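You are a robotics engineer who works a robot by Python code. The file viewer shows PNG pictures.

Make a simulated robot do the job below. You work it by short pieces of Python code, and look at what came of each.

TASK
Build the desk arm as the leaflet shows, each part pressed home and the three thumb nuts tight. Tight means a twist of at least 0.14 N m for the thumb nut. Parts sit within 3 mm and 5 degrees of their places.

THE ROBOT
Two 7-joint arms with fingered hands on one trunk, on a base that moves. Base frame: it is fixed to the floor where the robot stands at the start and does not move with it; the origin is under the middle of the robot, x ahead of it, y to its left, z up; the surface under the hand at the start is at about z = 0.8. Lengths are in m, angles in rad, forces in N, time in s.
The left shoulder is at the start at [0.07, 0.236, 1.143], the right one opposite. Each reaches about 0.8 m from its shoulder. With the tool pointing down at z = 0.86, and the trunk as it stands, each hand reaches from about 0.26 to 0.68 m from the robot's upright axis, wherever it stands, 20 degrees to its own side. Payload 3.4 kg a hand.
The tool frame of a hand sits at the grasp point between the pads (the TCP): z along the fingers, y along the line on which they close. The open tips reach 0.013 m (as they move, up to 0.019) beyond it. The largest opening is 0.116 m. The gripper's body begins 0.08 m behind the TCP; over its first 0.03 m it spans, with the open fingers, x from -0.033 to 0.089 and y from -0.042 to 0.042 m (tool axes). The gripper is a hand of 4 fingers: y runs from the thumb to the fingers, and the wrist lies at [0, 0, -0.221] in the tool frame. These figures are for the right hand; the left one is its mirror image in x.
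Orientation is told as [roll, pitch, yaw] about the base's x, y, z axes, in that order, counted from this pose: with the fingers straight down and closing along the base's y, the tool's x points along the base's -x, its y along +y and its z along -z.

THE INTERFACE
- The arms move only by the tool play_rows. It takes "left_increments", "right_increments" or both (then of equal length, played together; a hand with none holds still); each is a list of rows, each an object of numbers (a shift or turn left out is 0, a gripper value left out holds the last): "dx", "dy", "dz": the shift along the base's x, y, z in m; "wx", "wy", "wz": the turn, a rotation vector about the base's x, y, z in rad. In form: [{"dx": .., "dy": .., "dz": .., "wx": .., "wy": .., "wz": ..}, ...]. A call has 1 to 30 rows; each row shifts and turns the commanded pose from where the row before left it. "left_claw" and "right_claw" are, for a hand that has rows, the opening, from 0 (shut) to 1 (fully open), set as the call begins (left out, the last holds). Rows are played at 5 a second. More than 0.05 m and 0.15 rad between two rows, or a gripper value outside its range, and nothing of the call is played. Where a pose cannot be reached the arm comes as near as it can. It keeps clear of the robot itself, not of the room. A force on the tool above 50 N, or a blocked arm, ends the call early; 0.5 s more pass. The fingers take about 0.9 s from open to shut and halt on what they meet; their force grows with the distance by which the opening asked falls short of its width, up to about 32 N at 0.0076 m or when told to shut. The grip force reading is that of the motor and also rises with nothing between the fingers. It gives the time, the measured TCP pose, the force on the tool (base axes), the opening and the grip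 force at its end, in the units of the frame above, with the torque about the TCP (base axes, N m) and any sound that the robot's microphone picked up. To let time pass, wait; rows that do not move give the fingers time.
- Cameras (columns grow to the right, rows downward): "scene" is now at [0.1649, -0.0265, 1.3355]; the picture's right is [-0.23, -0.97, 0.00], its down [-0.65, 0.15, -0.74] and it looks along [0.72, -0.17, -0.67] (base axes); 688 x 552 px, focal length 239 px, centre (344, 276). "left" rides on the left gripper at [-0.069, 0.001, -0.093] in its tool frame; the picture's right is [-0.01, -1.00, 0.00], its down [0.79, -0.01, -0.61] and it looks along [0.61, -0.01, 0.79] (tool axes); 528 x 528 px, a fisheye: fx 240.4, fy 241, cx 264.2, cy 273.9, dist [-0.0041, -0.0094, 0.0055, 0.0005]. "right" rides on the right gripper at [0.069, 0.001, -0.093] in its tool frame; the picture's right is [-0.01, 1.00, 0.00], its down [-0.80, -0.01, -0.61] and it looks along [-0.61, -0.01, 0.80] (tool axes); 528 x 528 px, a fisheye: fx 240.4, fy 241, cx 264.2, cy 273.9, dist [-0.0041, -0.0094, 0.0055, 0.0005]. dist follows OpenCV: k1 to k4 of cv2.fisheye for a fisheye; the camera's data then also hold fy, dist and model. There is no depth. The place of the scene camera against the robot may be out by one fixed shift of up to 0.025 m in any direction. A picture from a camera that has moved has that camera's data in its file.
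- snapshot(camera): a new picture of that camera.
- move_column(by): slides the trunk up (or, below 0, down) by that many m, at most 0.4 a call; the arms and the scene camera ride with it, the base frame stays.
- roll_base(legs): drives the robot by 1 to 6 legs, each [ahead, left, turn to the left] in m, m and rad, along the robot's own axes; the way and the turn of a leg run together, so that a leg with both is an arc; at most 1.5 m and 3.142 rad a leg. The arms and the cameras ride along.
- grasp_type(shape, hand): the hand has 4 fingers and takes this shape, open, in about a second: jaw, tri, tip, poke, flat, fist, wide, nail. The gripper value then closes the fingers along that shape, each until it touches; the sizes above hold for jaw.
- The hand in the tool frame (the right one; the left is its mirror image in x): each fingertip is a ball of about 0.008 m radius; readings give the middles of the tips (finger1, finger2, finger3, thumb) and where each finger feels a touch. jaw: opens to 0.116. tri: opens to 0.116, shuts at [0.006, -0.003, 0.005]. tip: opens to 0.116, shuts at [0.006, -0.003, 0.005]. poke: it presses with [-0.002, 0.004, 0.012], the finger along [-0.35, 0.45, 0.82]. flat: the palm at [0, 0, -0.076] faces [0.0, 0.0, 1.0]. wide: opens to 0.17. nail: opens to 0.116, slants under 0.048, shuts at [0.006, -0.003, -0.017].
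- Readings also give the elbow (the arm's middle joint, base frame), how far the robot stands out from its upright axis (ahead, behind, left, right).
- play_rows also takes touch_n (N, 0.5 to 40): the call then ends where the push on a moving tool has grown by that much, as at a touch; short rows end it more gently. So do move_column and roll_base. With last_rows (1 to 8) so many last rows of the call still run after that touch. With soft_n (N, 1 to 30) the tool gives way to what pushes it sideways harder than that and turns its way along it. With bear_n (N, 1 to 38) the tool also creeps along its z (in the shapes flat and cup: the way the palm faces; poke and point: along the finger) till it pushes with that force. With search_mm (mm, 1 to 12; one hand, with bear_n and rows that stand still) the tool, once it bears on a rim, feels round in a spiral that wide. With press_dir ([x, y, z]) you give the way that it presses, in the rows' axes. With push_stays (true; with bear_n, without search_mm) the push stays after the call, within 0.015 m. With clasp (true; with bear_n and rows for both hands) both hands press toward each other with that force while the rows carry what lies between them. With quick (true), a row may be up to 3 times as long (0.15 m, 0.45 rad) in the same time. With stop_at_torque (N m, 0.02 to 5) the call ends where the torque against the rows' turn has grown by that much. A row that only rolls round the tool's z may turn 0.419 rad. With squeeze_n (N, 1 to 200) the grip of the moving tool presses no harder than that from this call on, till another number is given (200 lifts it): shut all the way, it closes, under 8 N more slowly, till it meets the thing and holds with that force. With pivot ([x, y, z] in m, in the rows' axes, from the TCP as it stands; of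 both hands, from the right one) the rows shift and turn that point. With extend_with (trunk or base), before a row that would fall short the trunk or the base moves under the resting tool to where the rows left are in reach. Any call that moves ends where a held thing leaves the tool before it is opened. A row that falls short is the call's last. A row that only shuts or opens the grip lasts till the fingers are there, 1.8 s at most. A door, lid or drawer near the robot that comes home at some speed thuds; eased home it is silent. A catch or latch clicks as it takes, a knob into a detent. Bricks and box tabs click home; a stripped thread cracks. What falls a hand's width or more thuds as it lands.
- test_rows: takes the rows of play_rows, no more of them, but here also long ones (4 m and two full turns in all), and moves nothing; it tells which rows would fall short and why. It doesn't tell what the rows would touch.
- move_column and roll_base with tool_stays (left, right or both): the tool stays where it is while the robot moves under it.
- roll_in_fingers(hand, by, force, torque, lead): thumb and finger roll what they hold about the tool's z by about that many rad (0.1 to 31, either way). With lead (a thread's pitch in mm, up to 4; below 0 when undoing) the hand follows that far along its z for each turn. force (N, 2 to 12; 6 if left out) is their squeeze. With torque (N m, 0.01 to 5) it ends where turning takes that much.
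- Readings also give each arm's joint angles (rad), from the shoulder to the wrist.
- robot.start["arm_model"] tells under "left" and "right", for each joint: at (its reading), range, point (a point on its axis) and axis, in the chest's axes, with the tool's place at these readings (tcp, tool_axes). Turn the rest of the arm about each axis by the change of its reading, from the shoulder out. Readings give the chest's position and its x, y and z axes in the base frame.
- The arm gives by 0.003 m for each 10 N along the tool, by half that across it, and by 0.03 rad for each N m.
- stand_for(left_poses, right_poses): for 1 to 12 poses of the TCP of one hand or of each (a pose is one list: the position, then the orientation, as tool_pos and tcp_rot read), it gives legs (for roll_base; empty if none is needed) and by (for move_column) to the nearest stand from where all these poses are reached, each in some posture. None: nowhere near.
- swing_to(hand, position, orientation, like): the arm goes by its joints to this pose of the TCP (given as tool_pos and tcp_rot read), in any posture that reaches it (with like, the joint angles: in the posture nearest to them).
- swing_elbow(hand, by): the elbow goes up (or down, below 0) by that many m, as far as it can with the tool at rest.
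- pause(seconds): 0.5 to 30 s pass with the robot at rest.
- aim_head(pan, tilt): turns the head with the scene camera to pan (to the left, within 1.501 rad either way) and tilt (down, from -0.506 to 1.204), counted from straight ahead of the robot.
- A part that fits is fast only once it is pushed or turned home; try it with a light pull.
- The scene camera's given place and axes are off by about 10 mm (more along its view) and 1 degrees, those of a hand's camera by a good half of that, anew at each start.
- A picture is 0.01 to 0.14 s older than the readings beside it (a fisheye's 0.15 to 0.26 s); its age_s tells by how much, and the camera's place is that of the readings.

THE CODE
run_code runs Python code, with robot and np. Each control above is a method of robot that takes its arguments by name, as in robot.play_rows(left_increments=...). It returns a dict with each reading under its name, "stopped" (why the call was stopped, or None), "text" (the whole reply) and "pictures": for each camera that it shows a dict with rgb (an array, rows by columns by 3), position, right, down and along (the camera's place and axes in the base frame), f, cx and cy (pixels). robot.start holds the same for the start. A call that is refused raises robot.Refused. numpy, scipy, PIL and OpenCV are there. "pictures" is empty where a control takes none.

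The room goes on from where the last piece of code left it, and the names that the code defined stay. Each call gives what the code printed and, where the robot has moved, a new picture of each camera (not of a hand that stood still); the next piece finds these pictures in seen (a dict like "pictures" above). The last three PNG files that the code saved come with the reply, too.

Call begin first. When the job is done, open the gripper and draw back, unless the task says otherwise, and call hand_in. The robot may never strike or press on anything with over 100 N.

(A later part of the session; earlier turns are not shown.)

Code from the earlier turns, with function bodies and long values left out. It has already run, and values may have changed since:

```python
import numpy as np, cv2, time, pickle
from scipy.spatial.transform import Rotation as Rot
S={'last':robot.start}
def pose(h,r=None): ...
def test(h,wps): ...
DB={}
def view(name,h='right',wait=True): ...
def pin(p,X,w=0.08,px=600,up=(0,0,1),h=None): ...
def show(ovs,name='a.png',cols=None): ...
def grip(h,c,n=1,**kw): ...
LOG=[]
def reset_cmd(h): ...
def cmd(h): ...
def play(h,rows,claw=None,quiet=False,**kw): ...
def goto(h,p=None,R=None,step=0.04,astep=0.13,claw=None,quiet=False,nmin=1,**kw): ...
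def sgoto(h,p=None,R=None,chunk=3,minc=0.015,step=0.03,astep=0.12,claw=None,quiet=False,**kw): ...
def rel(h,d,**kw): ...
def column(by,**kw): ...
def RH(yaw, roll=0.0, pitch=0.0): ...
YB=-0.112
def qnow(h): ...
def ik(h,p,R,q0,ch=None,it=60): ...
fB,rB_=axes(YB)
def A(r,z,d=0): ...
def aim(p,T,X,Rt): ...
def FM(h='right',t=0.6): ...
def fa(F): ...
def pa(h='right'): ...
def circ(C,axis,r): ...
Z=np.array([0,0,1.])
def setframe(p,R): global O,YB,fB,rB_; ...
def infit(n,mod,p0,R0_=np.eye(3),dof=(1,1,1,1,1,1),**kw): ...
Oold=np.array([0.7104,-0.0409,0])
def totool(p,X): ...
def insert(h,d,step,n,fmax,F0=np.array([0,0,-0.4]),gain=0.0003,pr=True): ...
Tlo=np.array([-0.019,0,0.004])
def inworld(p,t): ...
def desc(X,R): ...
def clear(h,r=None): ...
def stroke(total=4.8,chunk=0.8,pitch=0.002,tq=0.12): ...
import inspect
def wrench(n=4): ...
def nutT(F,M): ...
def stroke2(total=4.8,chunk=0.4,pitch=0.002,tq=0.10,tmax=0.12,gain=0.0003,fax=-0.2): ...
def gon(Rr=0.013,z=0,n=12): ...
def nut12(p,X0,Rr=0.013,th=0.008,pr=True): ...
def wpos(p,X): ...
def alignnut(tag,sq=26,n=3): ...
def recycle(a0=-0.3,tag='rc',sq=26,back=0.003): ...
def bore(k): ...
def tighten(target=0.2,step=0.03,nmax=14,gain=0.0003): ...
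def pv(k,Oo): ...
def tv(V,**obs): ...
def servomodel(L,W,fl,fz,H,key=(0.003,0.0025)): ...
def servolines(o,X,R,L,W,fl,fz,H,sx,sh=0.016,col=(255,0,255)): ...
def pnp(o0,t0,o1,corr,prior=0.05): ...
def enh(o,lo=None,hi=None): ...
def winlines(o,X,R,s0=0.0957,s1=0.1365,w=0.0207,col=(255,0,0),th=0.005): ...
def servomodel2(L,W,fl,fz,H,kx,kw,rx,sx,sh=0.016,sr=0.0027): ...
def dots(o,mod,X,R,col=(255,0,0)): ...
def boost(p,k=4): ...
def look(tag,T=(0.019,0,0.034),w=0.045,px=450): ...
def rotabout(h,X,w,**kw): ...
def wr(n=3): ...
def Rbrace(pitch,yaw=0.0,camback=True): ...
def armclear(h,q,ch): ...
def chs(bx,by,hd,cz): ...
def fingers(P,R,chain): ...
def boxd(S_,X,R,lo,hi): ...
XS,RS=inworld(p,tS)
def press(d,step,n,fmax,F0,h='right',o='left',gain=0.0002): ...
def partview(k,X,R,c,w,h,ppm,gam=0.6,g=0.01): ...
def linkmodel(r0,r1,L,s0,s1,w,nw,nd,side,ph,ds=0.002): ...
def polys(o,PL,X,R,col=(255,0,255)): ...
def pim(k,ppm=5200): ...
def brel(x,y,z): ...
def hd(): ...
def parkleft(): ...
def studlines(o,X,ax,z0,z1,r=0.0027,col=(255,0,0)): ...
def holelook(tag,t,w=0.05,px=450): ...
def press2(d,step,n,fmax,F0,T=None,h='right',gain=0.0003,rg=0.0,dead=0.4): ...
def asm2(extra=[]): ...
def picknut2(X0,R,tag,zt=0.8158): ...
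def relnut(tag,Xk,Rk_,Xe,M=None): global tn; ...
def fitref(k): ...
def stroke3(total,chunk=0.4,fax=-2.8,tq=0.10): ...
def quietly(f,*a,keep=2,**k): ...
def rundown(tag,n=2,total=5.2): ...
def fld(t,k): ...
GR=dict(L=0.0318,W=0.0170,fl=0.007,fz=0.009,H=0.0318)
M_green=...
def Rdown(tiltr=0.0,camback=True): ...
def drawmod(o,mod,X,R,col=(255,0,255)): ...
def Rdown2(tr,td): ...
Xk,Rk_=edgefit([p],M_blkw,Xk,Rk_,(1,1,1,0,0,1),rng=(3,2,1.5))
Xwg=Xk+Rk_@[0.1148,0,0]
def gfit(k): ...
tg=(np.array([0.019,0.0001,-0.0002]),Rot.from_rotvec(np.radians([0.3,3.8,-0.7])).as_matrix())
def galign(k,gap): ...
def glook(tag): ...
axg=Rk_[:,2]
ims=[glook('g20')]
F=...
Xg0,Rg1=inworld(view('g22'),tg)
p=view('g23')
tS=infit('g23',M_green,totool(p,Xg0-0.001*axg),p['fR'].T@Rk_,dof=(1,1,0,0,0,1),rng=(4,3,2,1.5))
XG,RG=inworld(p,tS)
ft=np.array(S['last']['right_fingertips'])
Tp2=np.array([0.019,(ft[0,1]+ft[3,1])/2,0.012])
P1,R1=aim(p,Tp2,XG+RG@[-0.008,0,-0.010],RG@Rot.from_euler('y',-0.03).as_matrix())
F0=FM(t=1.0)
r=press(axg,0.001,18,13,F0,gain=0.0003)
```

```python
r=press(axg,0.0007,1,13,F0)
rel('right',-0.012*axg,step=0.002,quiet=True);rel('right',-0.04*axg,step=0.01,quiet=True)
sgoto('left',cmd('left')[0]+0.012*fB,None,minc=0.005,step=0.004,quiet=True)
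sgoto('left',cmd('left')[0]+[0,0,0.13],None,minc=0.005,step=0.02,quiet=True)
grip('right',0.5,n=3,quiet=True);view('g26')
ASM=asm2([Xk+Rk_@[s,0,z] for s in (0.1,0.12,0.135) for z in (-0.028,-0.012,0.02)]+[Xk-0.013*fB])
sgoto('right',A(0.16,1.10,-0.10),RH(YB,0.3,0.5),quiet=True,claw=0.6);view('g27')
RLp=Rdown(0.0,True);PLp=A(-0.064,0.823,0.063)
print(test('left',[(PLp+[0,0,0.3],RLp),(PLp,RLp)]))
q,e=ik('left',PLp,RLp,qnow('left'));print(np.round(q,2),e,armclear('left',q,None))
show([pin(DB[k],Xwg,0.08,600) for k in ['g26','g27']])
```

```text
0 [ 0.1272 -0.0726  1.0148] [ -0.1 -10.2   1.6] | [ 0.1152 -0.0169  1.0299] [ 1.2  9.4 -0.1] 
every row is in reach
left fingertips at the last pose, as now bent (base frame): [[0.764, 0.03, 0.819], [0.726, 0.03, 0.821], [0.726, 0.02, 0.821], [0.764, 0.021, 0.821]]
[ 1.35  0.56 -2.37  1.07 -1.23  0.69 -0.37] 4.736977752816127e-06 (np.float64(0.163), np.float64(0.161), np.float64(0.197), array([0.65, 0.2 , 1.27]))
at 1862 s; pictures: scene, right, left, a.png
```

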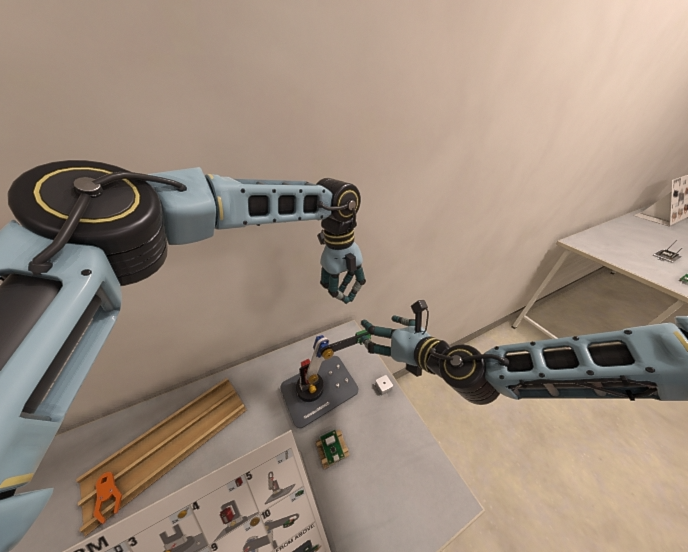

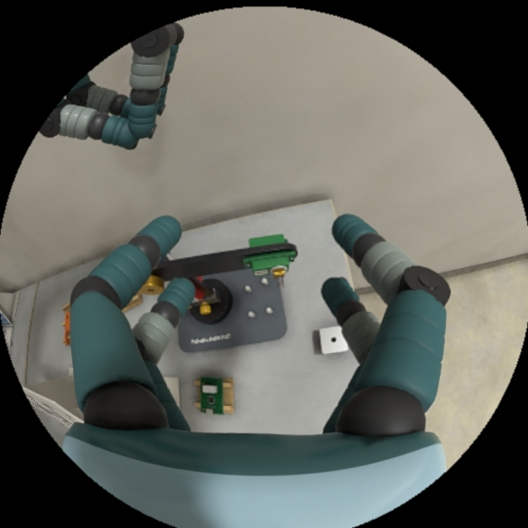

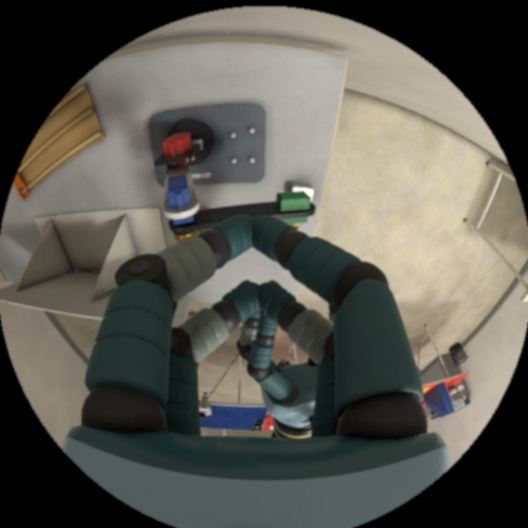

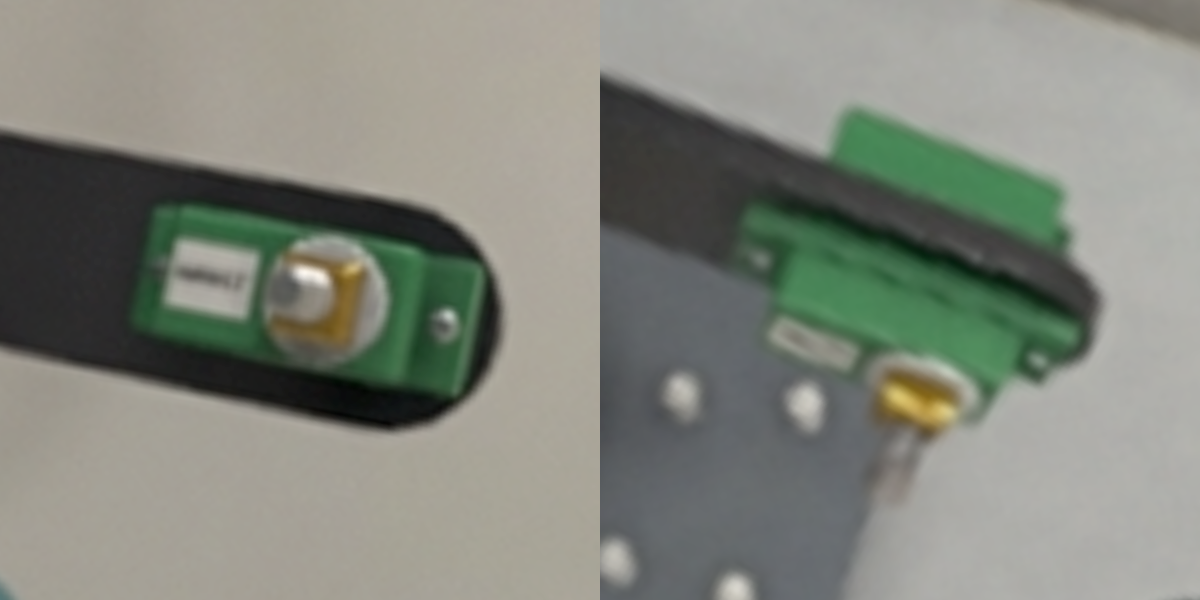

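```python
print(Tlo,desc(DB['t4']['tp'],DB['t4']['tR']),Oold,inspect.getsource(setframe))
sgoto('left',PLp+[0,0,0.33],RLp,quiet=True)
sgoto('left',PLp+[0,0,0.10],RLp,minc=0.0,step=0.02)
sgoto('right',A(0.10,1.0,-0.14),RH(YB,0.0,0.3),quiet=True,claw=0.6)
sgoto('right',A(0.0,0.875,-0.09),RH(YB,0.0,0.25),claw=0.6)
p=view('pn1')
o=pin(p,A(-0.02,0.86,0),0.22,900);o.line(circ(A(-0.064,0.809,0.044),Z,0.008));o.line([A(-0.08,0.809,-0.087),A(0.13,0.809,-0.087),A(0.13,0.809,0.063),A(-0.08,0.809,0.063),A(-0.08,0.809,-0.087)],(0,255,255));show([o])
```

```text
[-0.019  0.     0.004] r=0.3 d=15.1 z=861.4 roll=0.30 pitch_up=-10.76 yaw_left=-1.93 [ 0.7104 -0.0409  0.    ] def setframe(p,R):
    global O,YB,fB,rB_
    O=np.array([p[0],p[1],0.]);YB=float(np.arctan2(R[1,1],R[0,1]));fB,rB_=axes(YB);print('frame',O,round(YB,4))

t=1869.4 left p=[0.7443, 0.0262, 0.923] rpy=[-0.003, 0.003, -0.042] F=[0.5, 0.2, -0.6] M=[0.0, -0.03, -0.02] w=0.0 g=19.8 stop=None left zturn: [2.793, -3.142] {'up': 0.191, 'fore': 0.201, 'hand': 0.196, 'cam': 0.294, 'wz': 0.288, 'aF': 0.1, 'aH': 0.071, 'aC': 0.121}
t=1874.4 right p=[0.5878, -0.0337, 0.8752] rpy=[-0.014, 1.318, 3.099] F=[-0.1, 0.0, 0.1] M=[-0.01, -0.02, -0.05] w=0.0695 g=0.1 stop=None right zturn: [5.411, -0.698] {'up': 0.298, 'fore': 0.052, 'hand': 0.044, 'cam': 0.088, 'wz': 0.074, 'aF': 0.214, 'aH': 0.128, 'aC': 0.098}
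at 1875 s; pictures: scene, right, left, a.png
```

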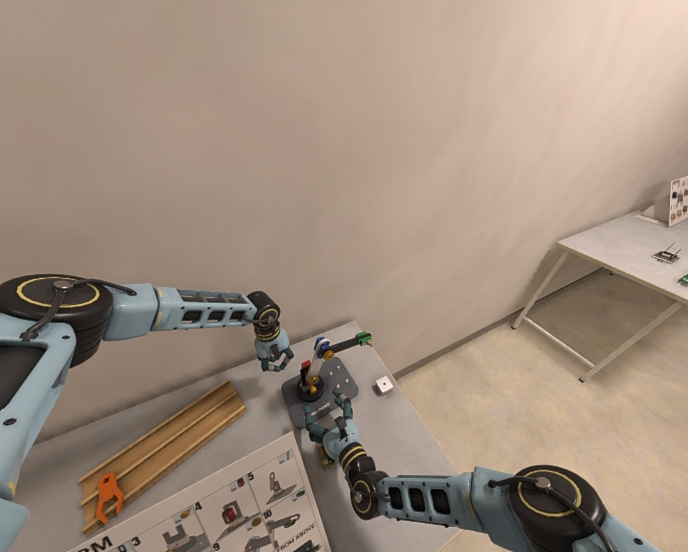

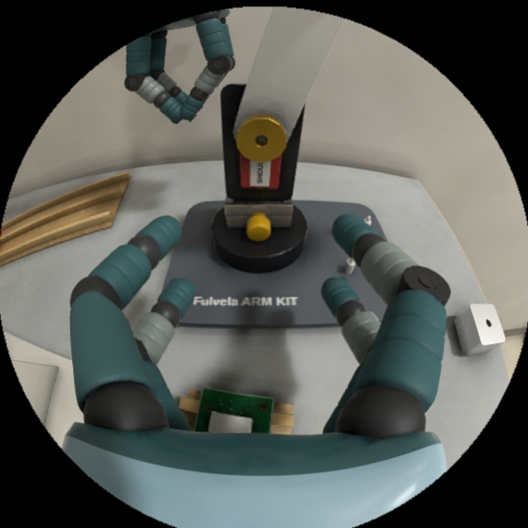

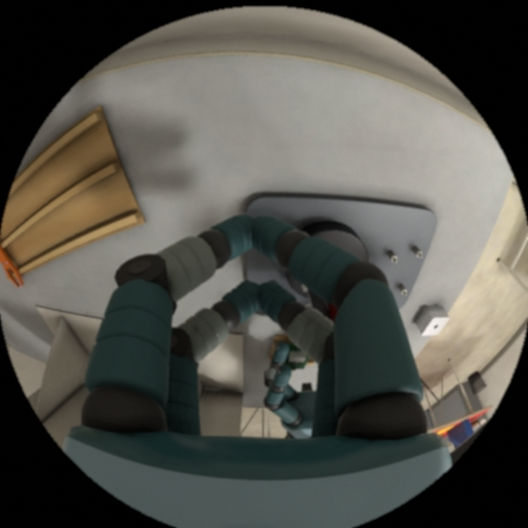

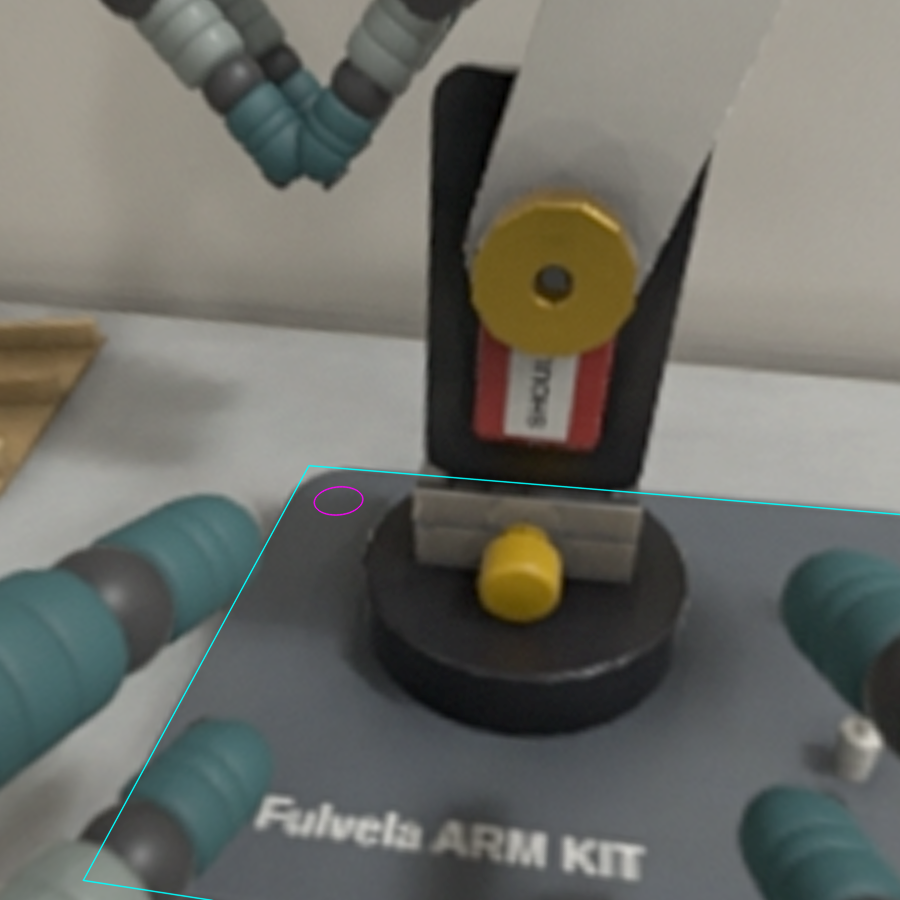

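```python
sgoto('left',PLp+[0,0,0.008],RLp,minc=0.0,step=0.012,touch_n=3,quiet=True)
FL0=FM('left',1.0)
r=quietly(insert,'left',-Z,0.0012,16,17,F0=FL0,keep=5);print(r.get('left_touch'))
sgoto('right',A(0.045,0.88,-0.085),RH(YB+0.25,0.0,0.25),claw=0.6);view('pn2')
Xq=A(0,0.843,-0.028)
V={k:pin(DB[k],Xq,0.06,600) for k in ['pn1','pn2','e14']};show([V[k] for k in V])
```

```text
8 [-0.0645  0.064   0.8239] [-1.5 -0.5  8.2] [0.07, 0.16, -0.03]  
9 [-0.0647  0.064   0.8239] [-0.1  0.6 10.4] [0.02, 0.15, 0.0]  
10 [-0.0645  0.0639  0.8238] [-1.1  1.8 12.7] [0.05, 0.17, -0.07]  
11 [-0.0639  0.0631  0.8227] [-1.7  0.1 15.1] [0.07, 0.25, -0.07]  
12 [-0.064   0.063   0.8227] [-1.4  1.5 17.7] [0.07, 0.25, -0.02]
None
t=1894.6 right p=[0.5918, -0.0785, 0.8783] rpy=[0.003, 1.327, -2.924] F=[-0.4, 0.5, 0.0] M=[0.02, -0.01, -0.01] w=0.0697 g=0.0 stop=None right zturn: [4.887, -1.047] {'up': 0.329, 'fore': 0.143, 'hand': 0.127, 'cam': 0.144, 'wz': 0.076, 'aF': 0.184, 'aH': 0.124, 'aC': 0.094}
at 1895 s; pictures: scene, right, left, a.png
```

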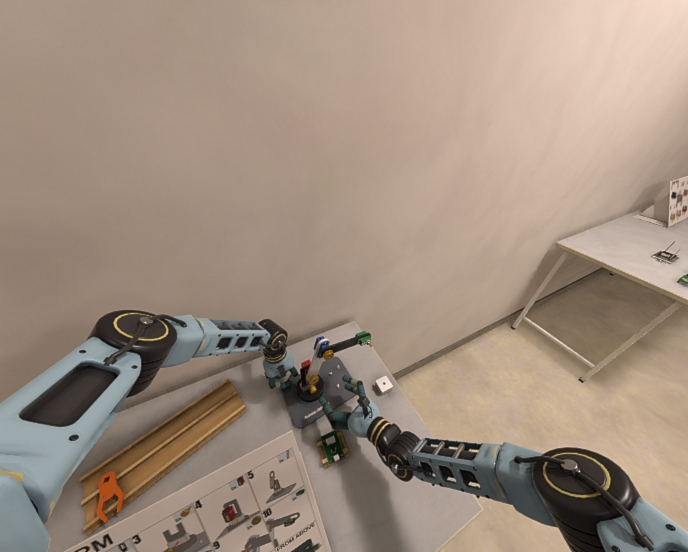

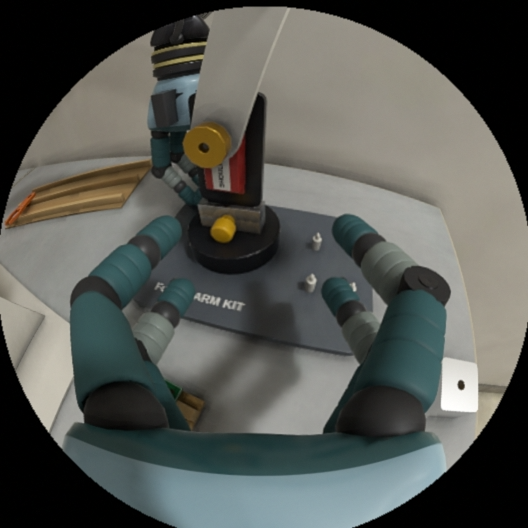

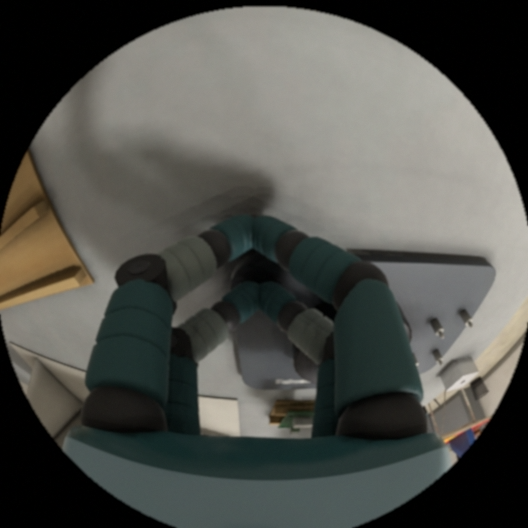

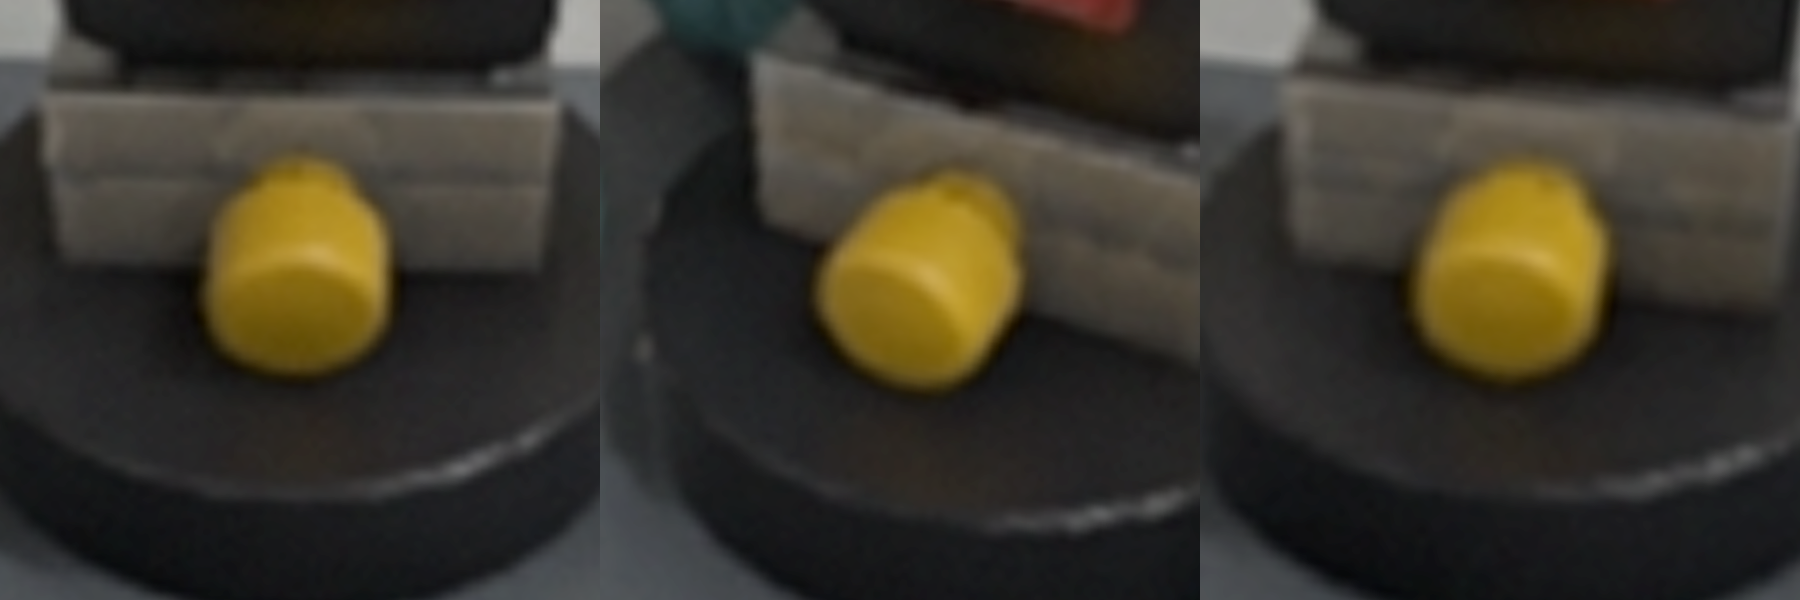

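```python
Xq,e=tv(V,pn1=(297,318),pn2=(288,332),e14=(305,317));print(desc(Xq,RS)[:30],e)
Rq=RH(YB+0.15,0.0,0.2)
grip('right',0.0,n=6,squeeze_n=30,quiet=True)
Xball=np.array([Xq[0],Xq[1],0.8445])-0.008*fB
P1,R1=aim(DB['pn2'],Tlo,Xball-0.012*fB,Rq)
sgoto('right',P1-0.02*fB+[0,0,0.008],R1,step=0.012,minc=0.01,quiet=True)
sgoto('right',P1,R1,step=0.005,minc=0.01,touch_n=2)
F0=FM(t=1.0)
r=rel('right',0.009*fB,step=0.002,touch_n=1.5,quiet=True)
r=press(fB,0.001,22,23,F0,gain=0.0002)
print(r.get('right_touch'));view('pn3');show([look('pn3',(0.0,0,0.015),0.12,700)])
```

```text
r=0.4 d=-30.7 z=842.4 roll=14. [0.0008, 0.001, 0.0008]
t=1903.9 right p=[0.629, -0.0358, 0.8647] rpy=[-0.016, 1.363, -3.036] F=[0.0, 0.0, -0.4] M=[-0.03, -0.02, 0.02] w=0.0 g=30.8 stop=None right zturn: [4.887, -1.047] {'up': 0.257, 'fore': 0.078, 'hand': 0.077, 'cam': 0.124, 'wz': 0.054, 'aF': 0.181, 'aH': 0.088, 'aC': 0.07}
0 [ 0.0002 -0.0438  0.8652] [-0.3  0.4 -0.1] | [-0.0639  0.063   0.8226] [-1.3  1.3 17.5] 
1 [ 0.0002 -0.0437  0.8652] [-0.2 -0.2  0.2] | [-0.0639  0.063   0.8226] [-0.8  1.3 17.6] 
2 [ 0.0002 -0.0437  0.8652] [-0.1  0.   0.4] | [-0.0639  0.063   0.8226] [-1.4  1.1 17.2] 
3 [ 0.0002 -0.0437  0.8652] [-0.1 -0.  -0.1] | [-0.0639  0.063   0.8226] [-0.9  1.1 17.7] 
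4 [ 0.0002 -0.0437  0.8652] [ 0.1 -0.1  0.3] | [-0.0639  0.063   0.8226] [-1.1  1.  17.6] 
5 [ 0.0002 -0.0437  0.8652] [0.4 0.1 0.4] | [-0.0639  0.063   0.8226] [-1.4  1.6 17.5] 
cmd off [-0.0051  0.0002  0.0002]
6 [ 0.0002 -0.0438  0.8652] [-0.3 -0.2  0.8] | [-0.0639  0.063   0.8226] [-1.4  1.4 17.4] 
7 [ 0.0002 -0.0437  0.8652] [-0.  -0.1  0.4] | [-0.0639  0.063   0.8226] [-1.5  0.7 17.8] 
8 [ 0.0002 -0.0438  0.8652] [-0.1 -0.3  0.2] | [-0.0639  0.063   0.8226] [-1.3  1.3 17.4] 
9 [ 0.0002 -0.0438  0.8652] [ 0.1 -0.  -0.1] | [-0.0639  0.063   0.8226] [-0.8  1.6 17.4] 
10 [ 0.0002 -0.0438  0.8652] [-0.   0.   0.2] | [-0.0639  0.063   0.8226] [-1.2  1.3 17.4] 
11 [ 0.0002 -0.0437  0.8652] [0.2 0.2 0.5] | [-0.0639  0.063   0.8226] [-1.3  1.  17.6] 
12 [ 0.0002 -0.0438  0.8652] [-0.3 -0.1  0.4] | [-0.0639  0.063   0.8226] [-1.   1.4 17.5] 
13 [ 0.0002 -0.0438  0.8652] [0.1 0.  0.1] | [-0.0639  0.063   0.8226] [-1.4  0.8 17.6] 
14 [ 0.0002 -0.0438  0.8652] [-0.1  0.2  0.4] | [-0.0639  0.063   0.8226] [-1.2  1.7 16.9] 
15 [ 0.0002 -0.0438  0.8652] [-0.2 -0.  -0. ] | [-0.0639  0.063   0.8226] [-1.1  1.1 17.3] 
16 [ 0.0002 -0.0438  0.8652] [-0.3  0.2  0.2] | [-0.0639  0.063   0.8226] [-1.5  1.3 17. ] 
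cmd off [-0.005   0.0002 -0.    ]
17 [ 0.0002 -0.0438  0.8652] [0.1 0.2 0.4] | [-0.0639  0.063   0.8226] [-1.5  1.  17.2] 
18 [ 0.0002 -0.0437  0.8652] [ 0.4 -0.1  0.1] | [-0.0639  0.063   0.8226] [-1.4  1.4 17.3] 
19 [ 0.0002 -0.0438  0.8652] [0.2 0.2 0.2] | [-0.0639  0.063   0.8226] [-1.2  1.5 17.3] 
20 [ 0.0002 -0.0437  0.8652] [0.1 0.3 0. ] | [-0.0639  0.063   0.8226] [-1.4  1.2 17.5] 
21 [ 0.0002 -0.0438  0.8652] [ 0.2 -0.   0.2] | [-0.0639  0.063   0.8226] [-1.   1.2 17.6] 
None
at 1927 s; pictures: scene, right, a.png
```

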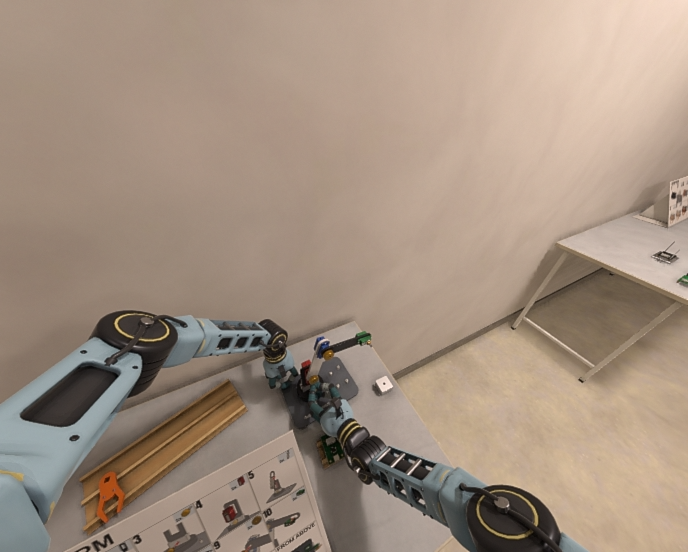

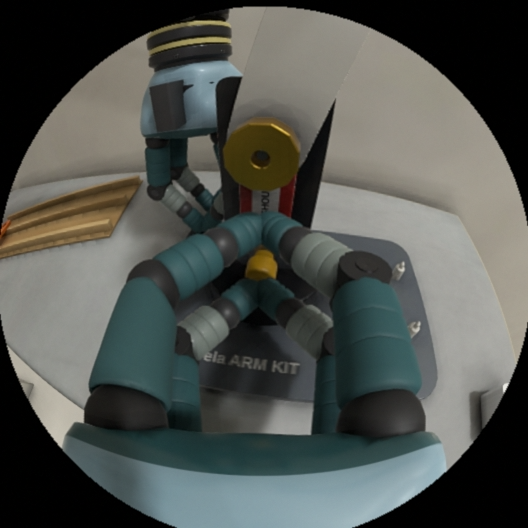

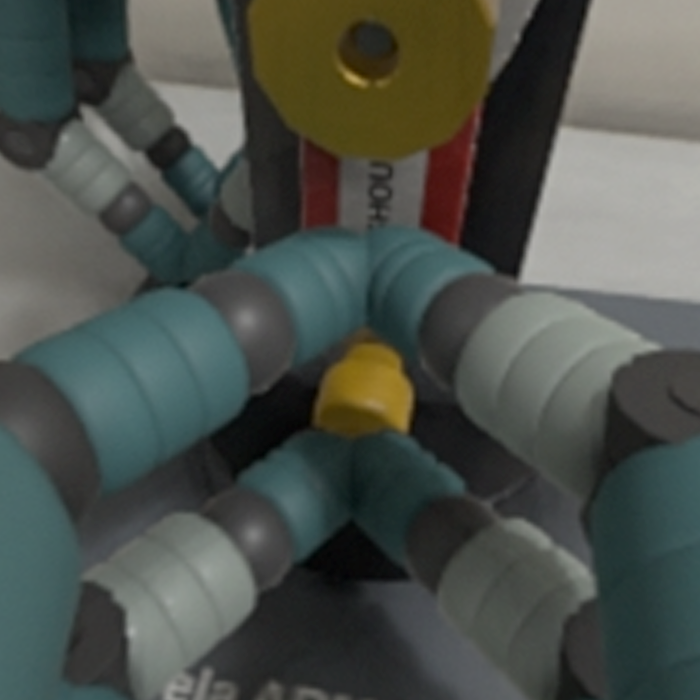

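```python
print([l for l in LOG[-2].split('\n') if 'reach' in l or 'short' in l]);print(qnow('right'))
reset_cmd('right');P_,R_=pose('right')
print(test('right',[(P_+0.015*fB,R_)]))
```

```text
[]
[ 0.684 -0.209 -2.075  0.531 -1.583 -0.648 -1.81 ]
right hand would fall short: row 1 (row 1: the arm would meet the robot's body; short by 0.015 m and 0.0 rad; the last pose is in reach with the trunk moved by -0.1 m; with extend_with the robot looks for a place from which the rows are in reach)
right fingertips at the last pose, as now bent (base frame): [[0.662, -0.042, 0.882], [0.652, -0.042, 0.845], [0.65, -0.034, 0.846], [0.659, -0.034, 0.883]]
at 1927 s; pictures: scene
```

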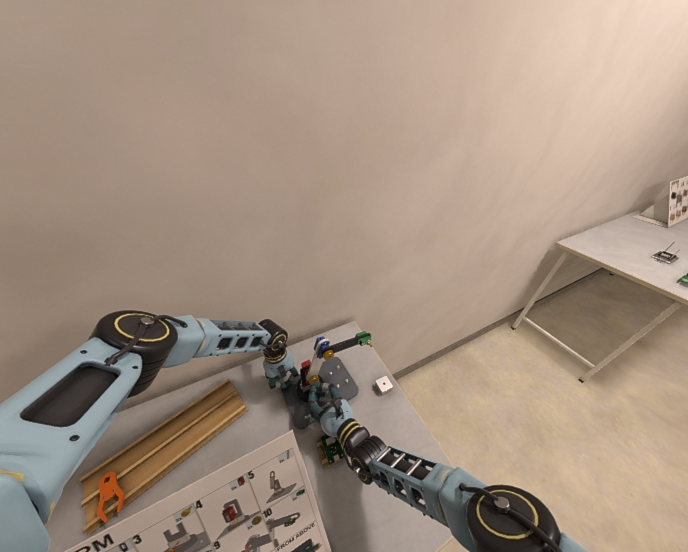

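```python
rel('right',-0.012*fB,step=0.004,quiet=True)
rel('left',[0,0,0.025],step=0.004,quiet=True)
column(-0.07,tool_stays='both');print(clear('left'),clear('right'),pa('left'),pa('right'),qnow('right'))
P_,R_=pose('right');print(test('right',[(P_+0.025*fB,R_)]))
```

```text
chest [0.1826, 0.1663, 1.2832] None 
{'up': 0.126, 'fore': 0.165, 'hand': 0.196, 'cam': 0.318, 'wz': 0.206, 'aF': 0.072, 'aH': 0.015, 'aC': 0.093} {'up': 0.302, 'fore': 0.078, 'hand': 0.076, 'cam': 0.122, 'wz': 0.054, 'aF': 0.185, 'aH': 0.092, 'aC': 0.074} [-0.0657  0.0632  0.841 ] [ 0.0006 -0.0542  0.8639] [ 0.806  0.099 -1.892  1.183 -1.222 -0.576 -2.398]
every row is in reach
right fingertips at the last pose, as now bent (base frame): [[0.66, -0.042, 0.882], [0.65, -0.043, 0.845], [0.648, -0.034, 0.846], [0.657, -0.034, 0.883]]
at 1932 s; pictures: scene, right, left
```

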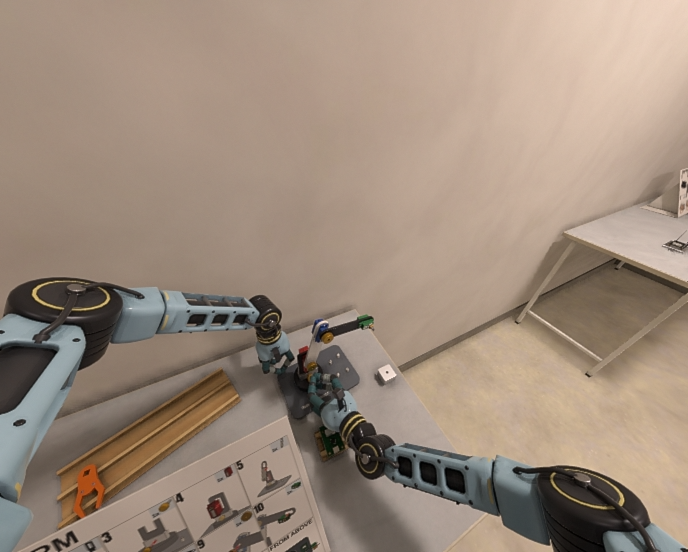

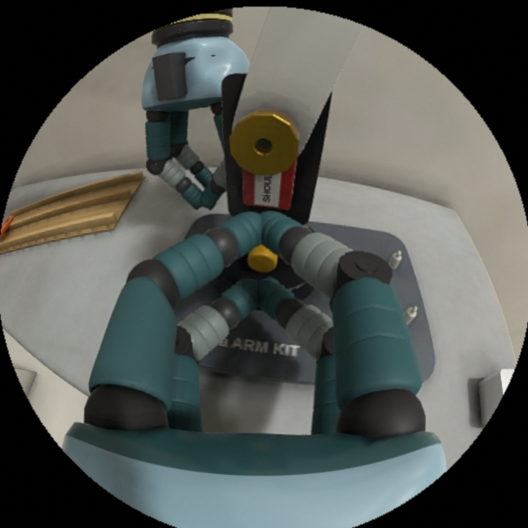

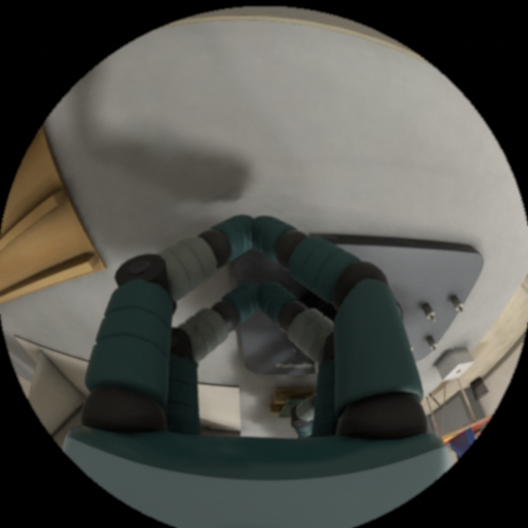

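```python
rel('left',[0,0,-0.012],step=0.004,quiet=True,touch_n=3)
r=quietly(insert,'left',-Z,0.0012,18,17,F0=FL0,keep=1)
F0=FM(t=1.0)
r=rel('right',0.011*fB,step=0.002,touch_n=1.5,quiet=True)
r=press(fB,0.001,20,23,F0,gain=0.0002)
print(r.get('right_touch'));view('pn3');show([look('pn3',(0.0,0,0.015),0.12,700)])
```

```text
11 [-0.0638  0.0622  0.8233] [-1.1 -1.1 19. ] [0.01, 0.3, 0.01]
0 [ 0.0005 -0.0428  0.8648] [0.  0.3 0. ] | [-0.0638  0.0622  0.8233] [-0.9 -0.9 18.7] 
1 [ 0.0002 -0.042   0.8646] [-0.2  0.2 -0.1] | [-0.0638  0.0622  0.8233] [-0.8 -1.5 19. ] 
2 [ 0.0012 -0.0406  0.8643] [ 0.  -0.1 -0. ] | [-0.0638  0.0622  0.8233] [-0.9 -1.  18.5] 
3 [ 0.0005 -0.0404  0.8655] [ 0.3  0.2 -0.2] | [-0.0638  0.0622  0.8233] [-1.  -1.3 19.1] 
4 [ 0.0014 -0.0393  0.8652] [0.  0.  0.5] | [-0.0638  0.0622  0.8233] [-0.8 -0.8 19.1] 
5 [ 0.0014 -0.0381  0.8634] [-0.3  0.   0.4] | [-0.0638  0.0622  0.8233] [-0.5 -1.4 18.6] 
6 [ 0.002  -0.0365  0.8642] [-0.2 -1.3  0.2] | [-0.0638  0.0622  0.8233] [-0.6 -0.7 18.6] 
7 [ 0.0021 -0.0367  0.8634] [ 0.  -4.8  1.1] | [-0.0638  0.0622  0.8233] [-1.3  0.1 17.9] 
8 [ 0.0023 -0.0364  0.8635] [ 0.7 -6.9  1.4] | [-0.0638  0.0622  0.8233] [-1.4  0.6 17.7] 
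9 [ 0.0022 -0.0362  0.8636] [ 1.2 -8.3  2.1] | [-0.0637  0.0622  0.8234] [-1.7  1.3 17.7] 
10 [ 0.0026 -0.0368  0.8659] [  1.2 -10.4   2.3] | [-0.0638  0.0621  0.8234] [-1.2  2.3 17.3] 
11 [ 0.0028 -0.0367  0.8659] [  1.  -12.5   1.9] | [-0.0638  0.0621  0.8234] [-1.4  2.8 16.7] 
12 [ 0.0027 -0.0366  0.866 ] [  1.6 -13.7   0.9] | [-0.0638  0.0621  0.8234] [-1.4  3.1 16.6] 
13 [ 0.0028 -0.0365  0.866 ] [  1.3 -16.5   2.5] | [-0.0638  0.0621  0.8234] [-0.8  3.8 16. ] 
14 [ 0.0029 -0.0364  0.8661] [  0.8 -18.1   1.3] | [-0.0638  0.0621  0.8234] [-0.8  3.8 15.4] 
15 [ 0.0029 -0.0363  0.8661] [  1.2 -20.8   1.5] | [-0.0638  0.062   0.8234] [-1.1  5.4 16.2] 
16 [ 0.003  -0.0363  0.8662] [  0.2 -22.9   1.5] | [-0.0638  0.0618  0.8234] [-0.7  6.  16.6] 
17 [ 0.0026 -0.0355  0.8655] [  2.  -24.2   1.7] | [-0.0646  0.0622  0.8213] [-0.8  6.3 16.7] 
None
at 1964 s; pictures: scene, right, left, a.png
```

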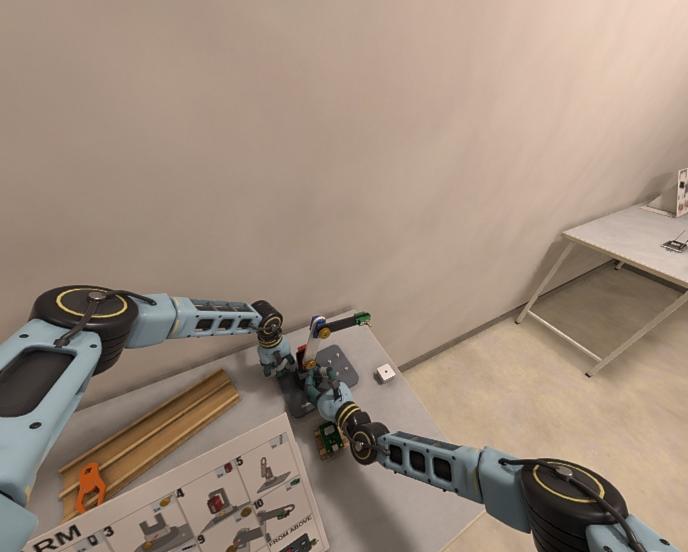

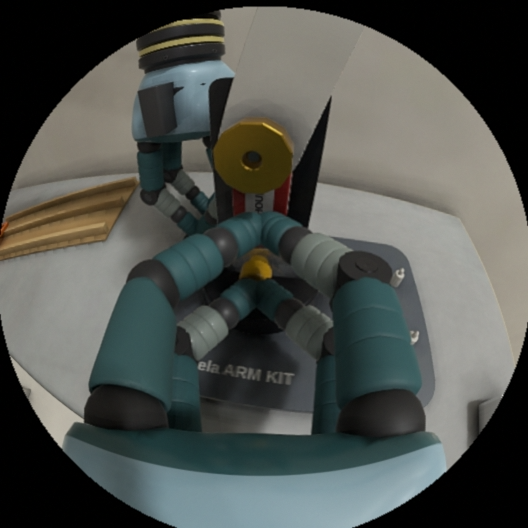

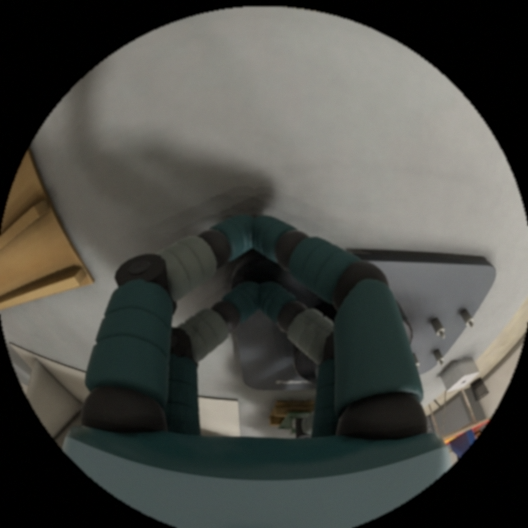

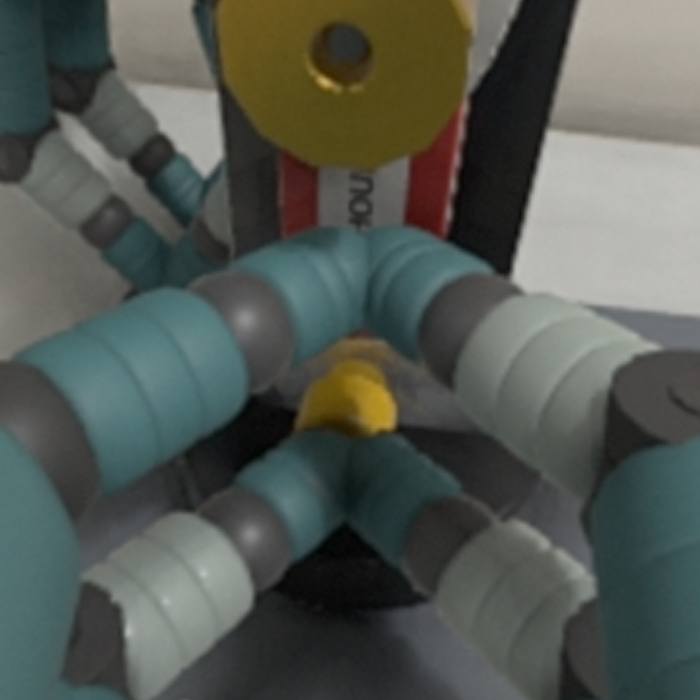

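```python
import inspect
print(pa('right'),pa('left'),cmd('right')[0]-pose('right')[0],cmd('left')[0]-pose('left')[0])
r=rel('right',-0.016*fB,step=0.003)
print(pa('right'),fa(np.array(r['right_wrist_force'])))
r=rel('right',-0.03*fB,step=0.01)
print(pa('right'),fa(np.array(r['right_wrist_force'])))
r=rel('left',[0,0,0.012],step=0.003)
print(pa('left'),fa(np.array(r['left_wrist_force'])))
r=rel('left',[0,0,0.04],step=0.01)
print(pa('left'),clear('left'),clear('right'))
```

```text
[ 0.0026 -0.0355  0.8655] [-0.0646  0.0622  0.8213] [0.0095 0.0006 0.0009] [ 0.0024  0.0006 -0.0075]
t=1965.7 right p=[0.6378, -0.0377, 0.8673] rpy=[-0.016, 1.364, -3.041] F=[-0.6, 0.5, -0.4] M=[-0.03, 0.0, 0.01] w=0.0 g=30.1 stop=None right zturn: [5.411, -0.873]
[ 0.0016 -0.0413  0.8673] [-0.5 -0.6 -0.4]
t=1966.7 right p=[0.6069, -0.0371, 0.8673] rpy=[-0.016, 1.364, -3.041] F=[0.7, 0.4, -0.3] M=[0.0, 0.0, 0.03] w=0.0 g=30.2 stop=None right zturn: [5.585, -0.873]
[ 0.0021 -0.0722  0.8673] [-0.4  0.7 -0.3]
t=1968.0 left p=[0.7464, 0.0256, 0.8255] rpy=[0.001, 0.001, -0.041] F=[0.1, 0.1, 0.1] M=[0.01, -0.01, 0.0] w=0.0 g=19.7 stop=None left zturn: [2.618, -3.316]
[-0.0655  0.065   0.8255] [-0.1  0.1  0.1]
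t=1969.2 left p=[0.7464, 0.0261, 0.8651] rpy=[-0.001, 0.001, -0.039] F=[0.3, -1.0, 0.4] M=[-0.05, 0.02, 0.0] w=0.0 g=19.5 stop=None left zturn: [2.793, -3.142]
[-0.066   0.065   0.8651] {'up': 0.132, 'fore': 0.174, 'hand': 0.198, 'cam': 0.31, 'wz': 0.23, 'aF': 0.08, 'aH': 0.028, 'aC': 0.098} {'up': 0.318, 'fore': 0.079, 'hand': 0.075, 'cam': 0.113, 'wz': 0.056, 'aF': 0.199, 'aH': 0.108, 'aC': 0.085}
at 1969 s; pictures: scene, right, left
```

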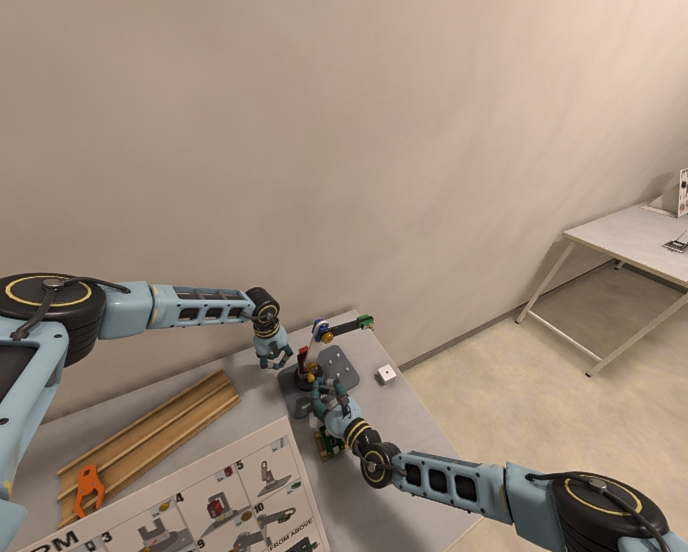

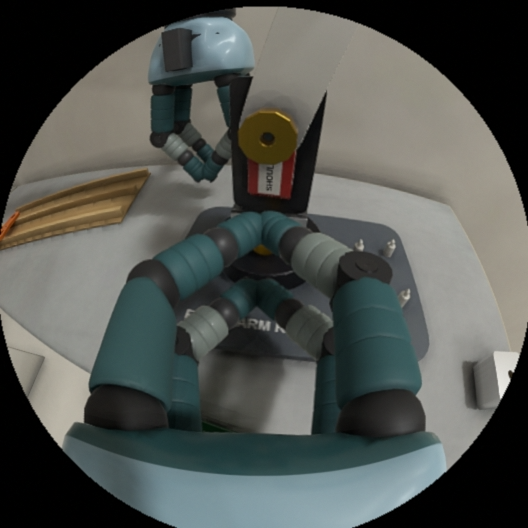

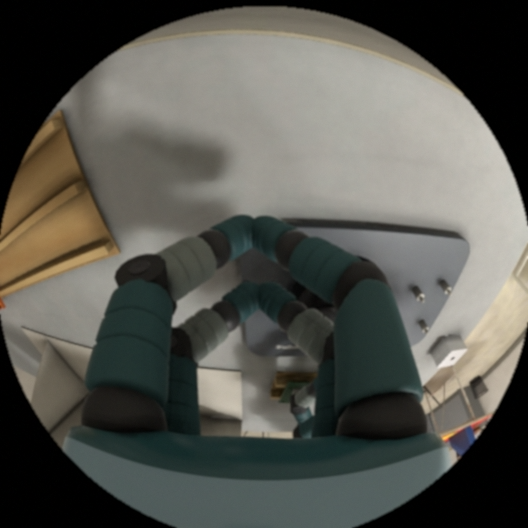

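```python
sgoto('left',cmd('left')[0]+[0.0,0.02,0.10],minc=0.01)
sgoto('right',cmd('right')[0]+[-0.03,-0.03,0.06],minc=0.01)
print(clear('left'),clear('right'))
column(0.067)
print(clear('left'),clear('right'))
sgoto('left',cmd('left')[0]+[0.0,0.02,0.12],minc=0.01)
print(pa('left'),pa('right'),qnow('left'),qnow('right'))
```

```text
t=1971.0 left p=[0.7449, 0.0467, 0.9653] rpy=[0.001, 0.0, -0.041] F=[0.6, -0.1, -0.3] M=[-0.04, 0.01, -0.05] w=0.0 g=20.0 stop=None left zturn: [2.793, -3.142] {'up': 0.152, 'fore': 0.211, 'hand': 0.194, 'cam': 0.288, 'wz': 0.33, 'aF': 0.136, 'aH': 0.096, 'aC': 0.156}
t=1972.3 right p=[0.5786, -0.0676, 0.9265] rpy=[-0.016, 1.362, -3.041] F=[0.1, -0.4, -0.3] M=[-0.02, -0.02, -0.02] w=0.0 g=29.9 stop=None right zturn: [6.283, -0.873] {'up': 0.383, 'fore': 0.122, 'hand': 0.096, 'cam': 0.115, 'wz': 0.116, 'aF': 0.199, 'aH': 0.12, 'aC': 0.09}
{'up': 0.153, 'fore': 0.212, 'hand': 0.196, 'cam': 0.29, 'wz': 0.331, 'aF': 0.136, 'aH': 0.096, 'aC': 0.157} {'up': 0.383, 'fore': 0.122, 'hand': 0.096, 'cam': 0.115, 'wz': 0.116, 'aF': 0.199, 'aH': 0.12, 'aC': 0.09}
chest [0.1842, 0.1663, 1.3503] None 
{'up': 0.219, 'fore': 0.256, 'hand': 0.195, 'cam': 0.294, 'wz': 0.397, 'aF': 0.184, 'aH': 0.115, 'aC': 0.178} {'up': 0.41, 'fore': 0.137, 'hand': 0.09, 'cam': 0.111, 'wz': 0.182, 'aF': 0.197, 'aH': 0.098, 'aC': 0.097}
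t=1975.9 left p=[0.7451, 0.0645, 1.1529] rpy=[-0.001, 0.001, -0.042] F=[0.1, 0.1, 0.2] M=[-0.03, 0.01, -0.01] w=0.0 g=19.6 stop=None left zturn: [2.793, -3.142] {'up': 0.227, 'fore': 0.298, 'hand': 0.222, 'cam': 0.333, 'wz': 0.518, 'aF': 0.295, 'aH': 0.206, 'aC': 0.25}
[-0.1044  0.0623  1.1529] [ 0.0339 -0.099   0.9937] [ 2.009  1.164 -2.018  1.789 -1.417  1.494 -0.227] [ 0.93   0.391 -1.885  1.644 -0.983 -0.606 -2.663]
at 1976 s; pictures: scene, right, left
```

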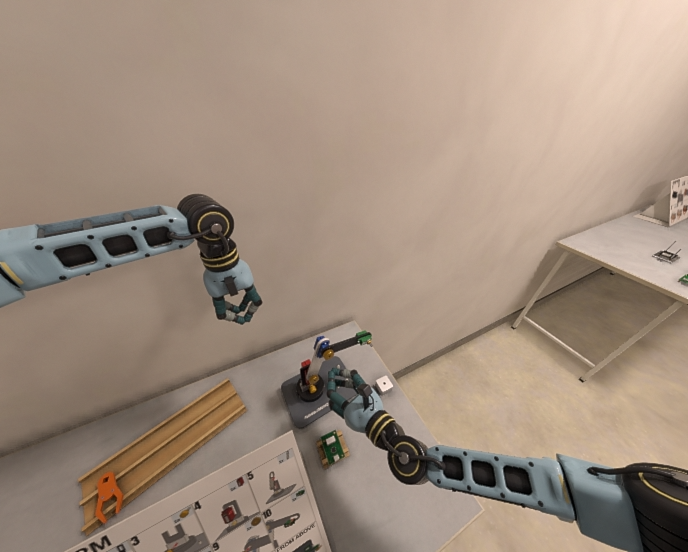

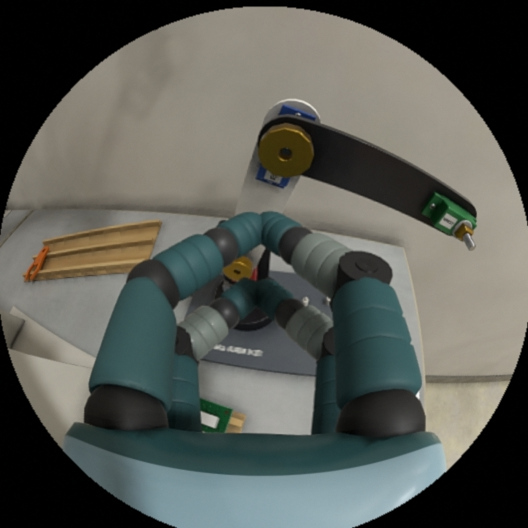

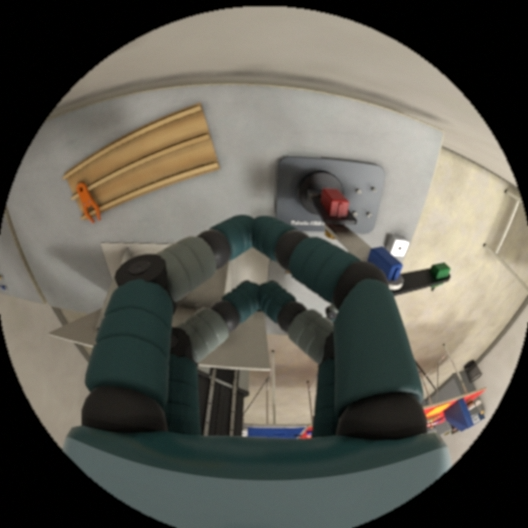

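```python
print([k for k in DB.keys()][-60:])
from PIL import Image
ims=[pim(k) for k in (11,12,13)]
print([i.shape for i in ims])
Image.fromarray(np.hstack(ims)).save('p.png')
```

```text
(s, p, O, U, V, w, h, ppm, gam=0.8)
['k11', 'k12', 'k13', 'k14', 'k15', 'k16', 'k17', 'k18', 'k19', 'k20', 'k21', 'k22', 'k23', 'nb0', 'nba', 'nbb', 'nbc', 'e1', 'e2', 'e3', 'e4', 'e5', 'e6', 'e7', 'e8', 'e9', 'eca', 'ecb', 'e10', 'e11', 'e12', 'e13', 'e14', 'g4', 'g5', 'g6', 'g7', 'g8', 'g9', 'g10', 'g13', 'g11', 'g12', 'g14', 'g15', 'g16', 'g17', 'g18', 'g19', 'g20', 'g21', 'g22', 'g23', 'g24', 'g25', 'g26', 'g27', 'pn1', 'pn2', 'pn3']
[(520, 478, 3), (520, 478, 3), (520, 478, 3)]
at 1976 s; pictures: p.png
```

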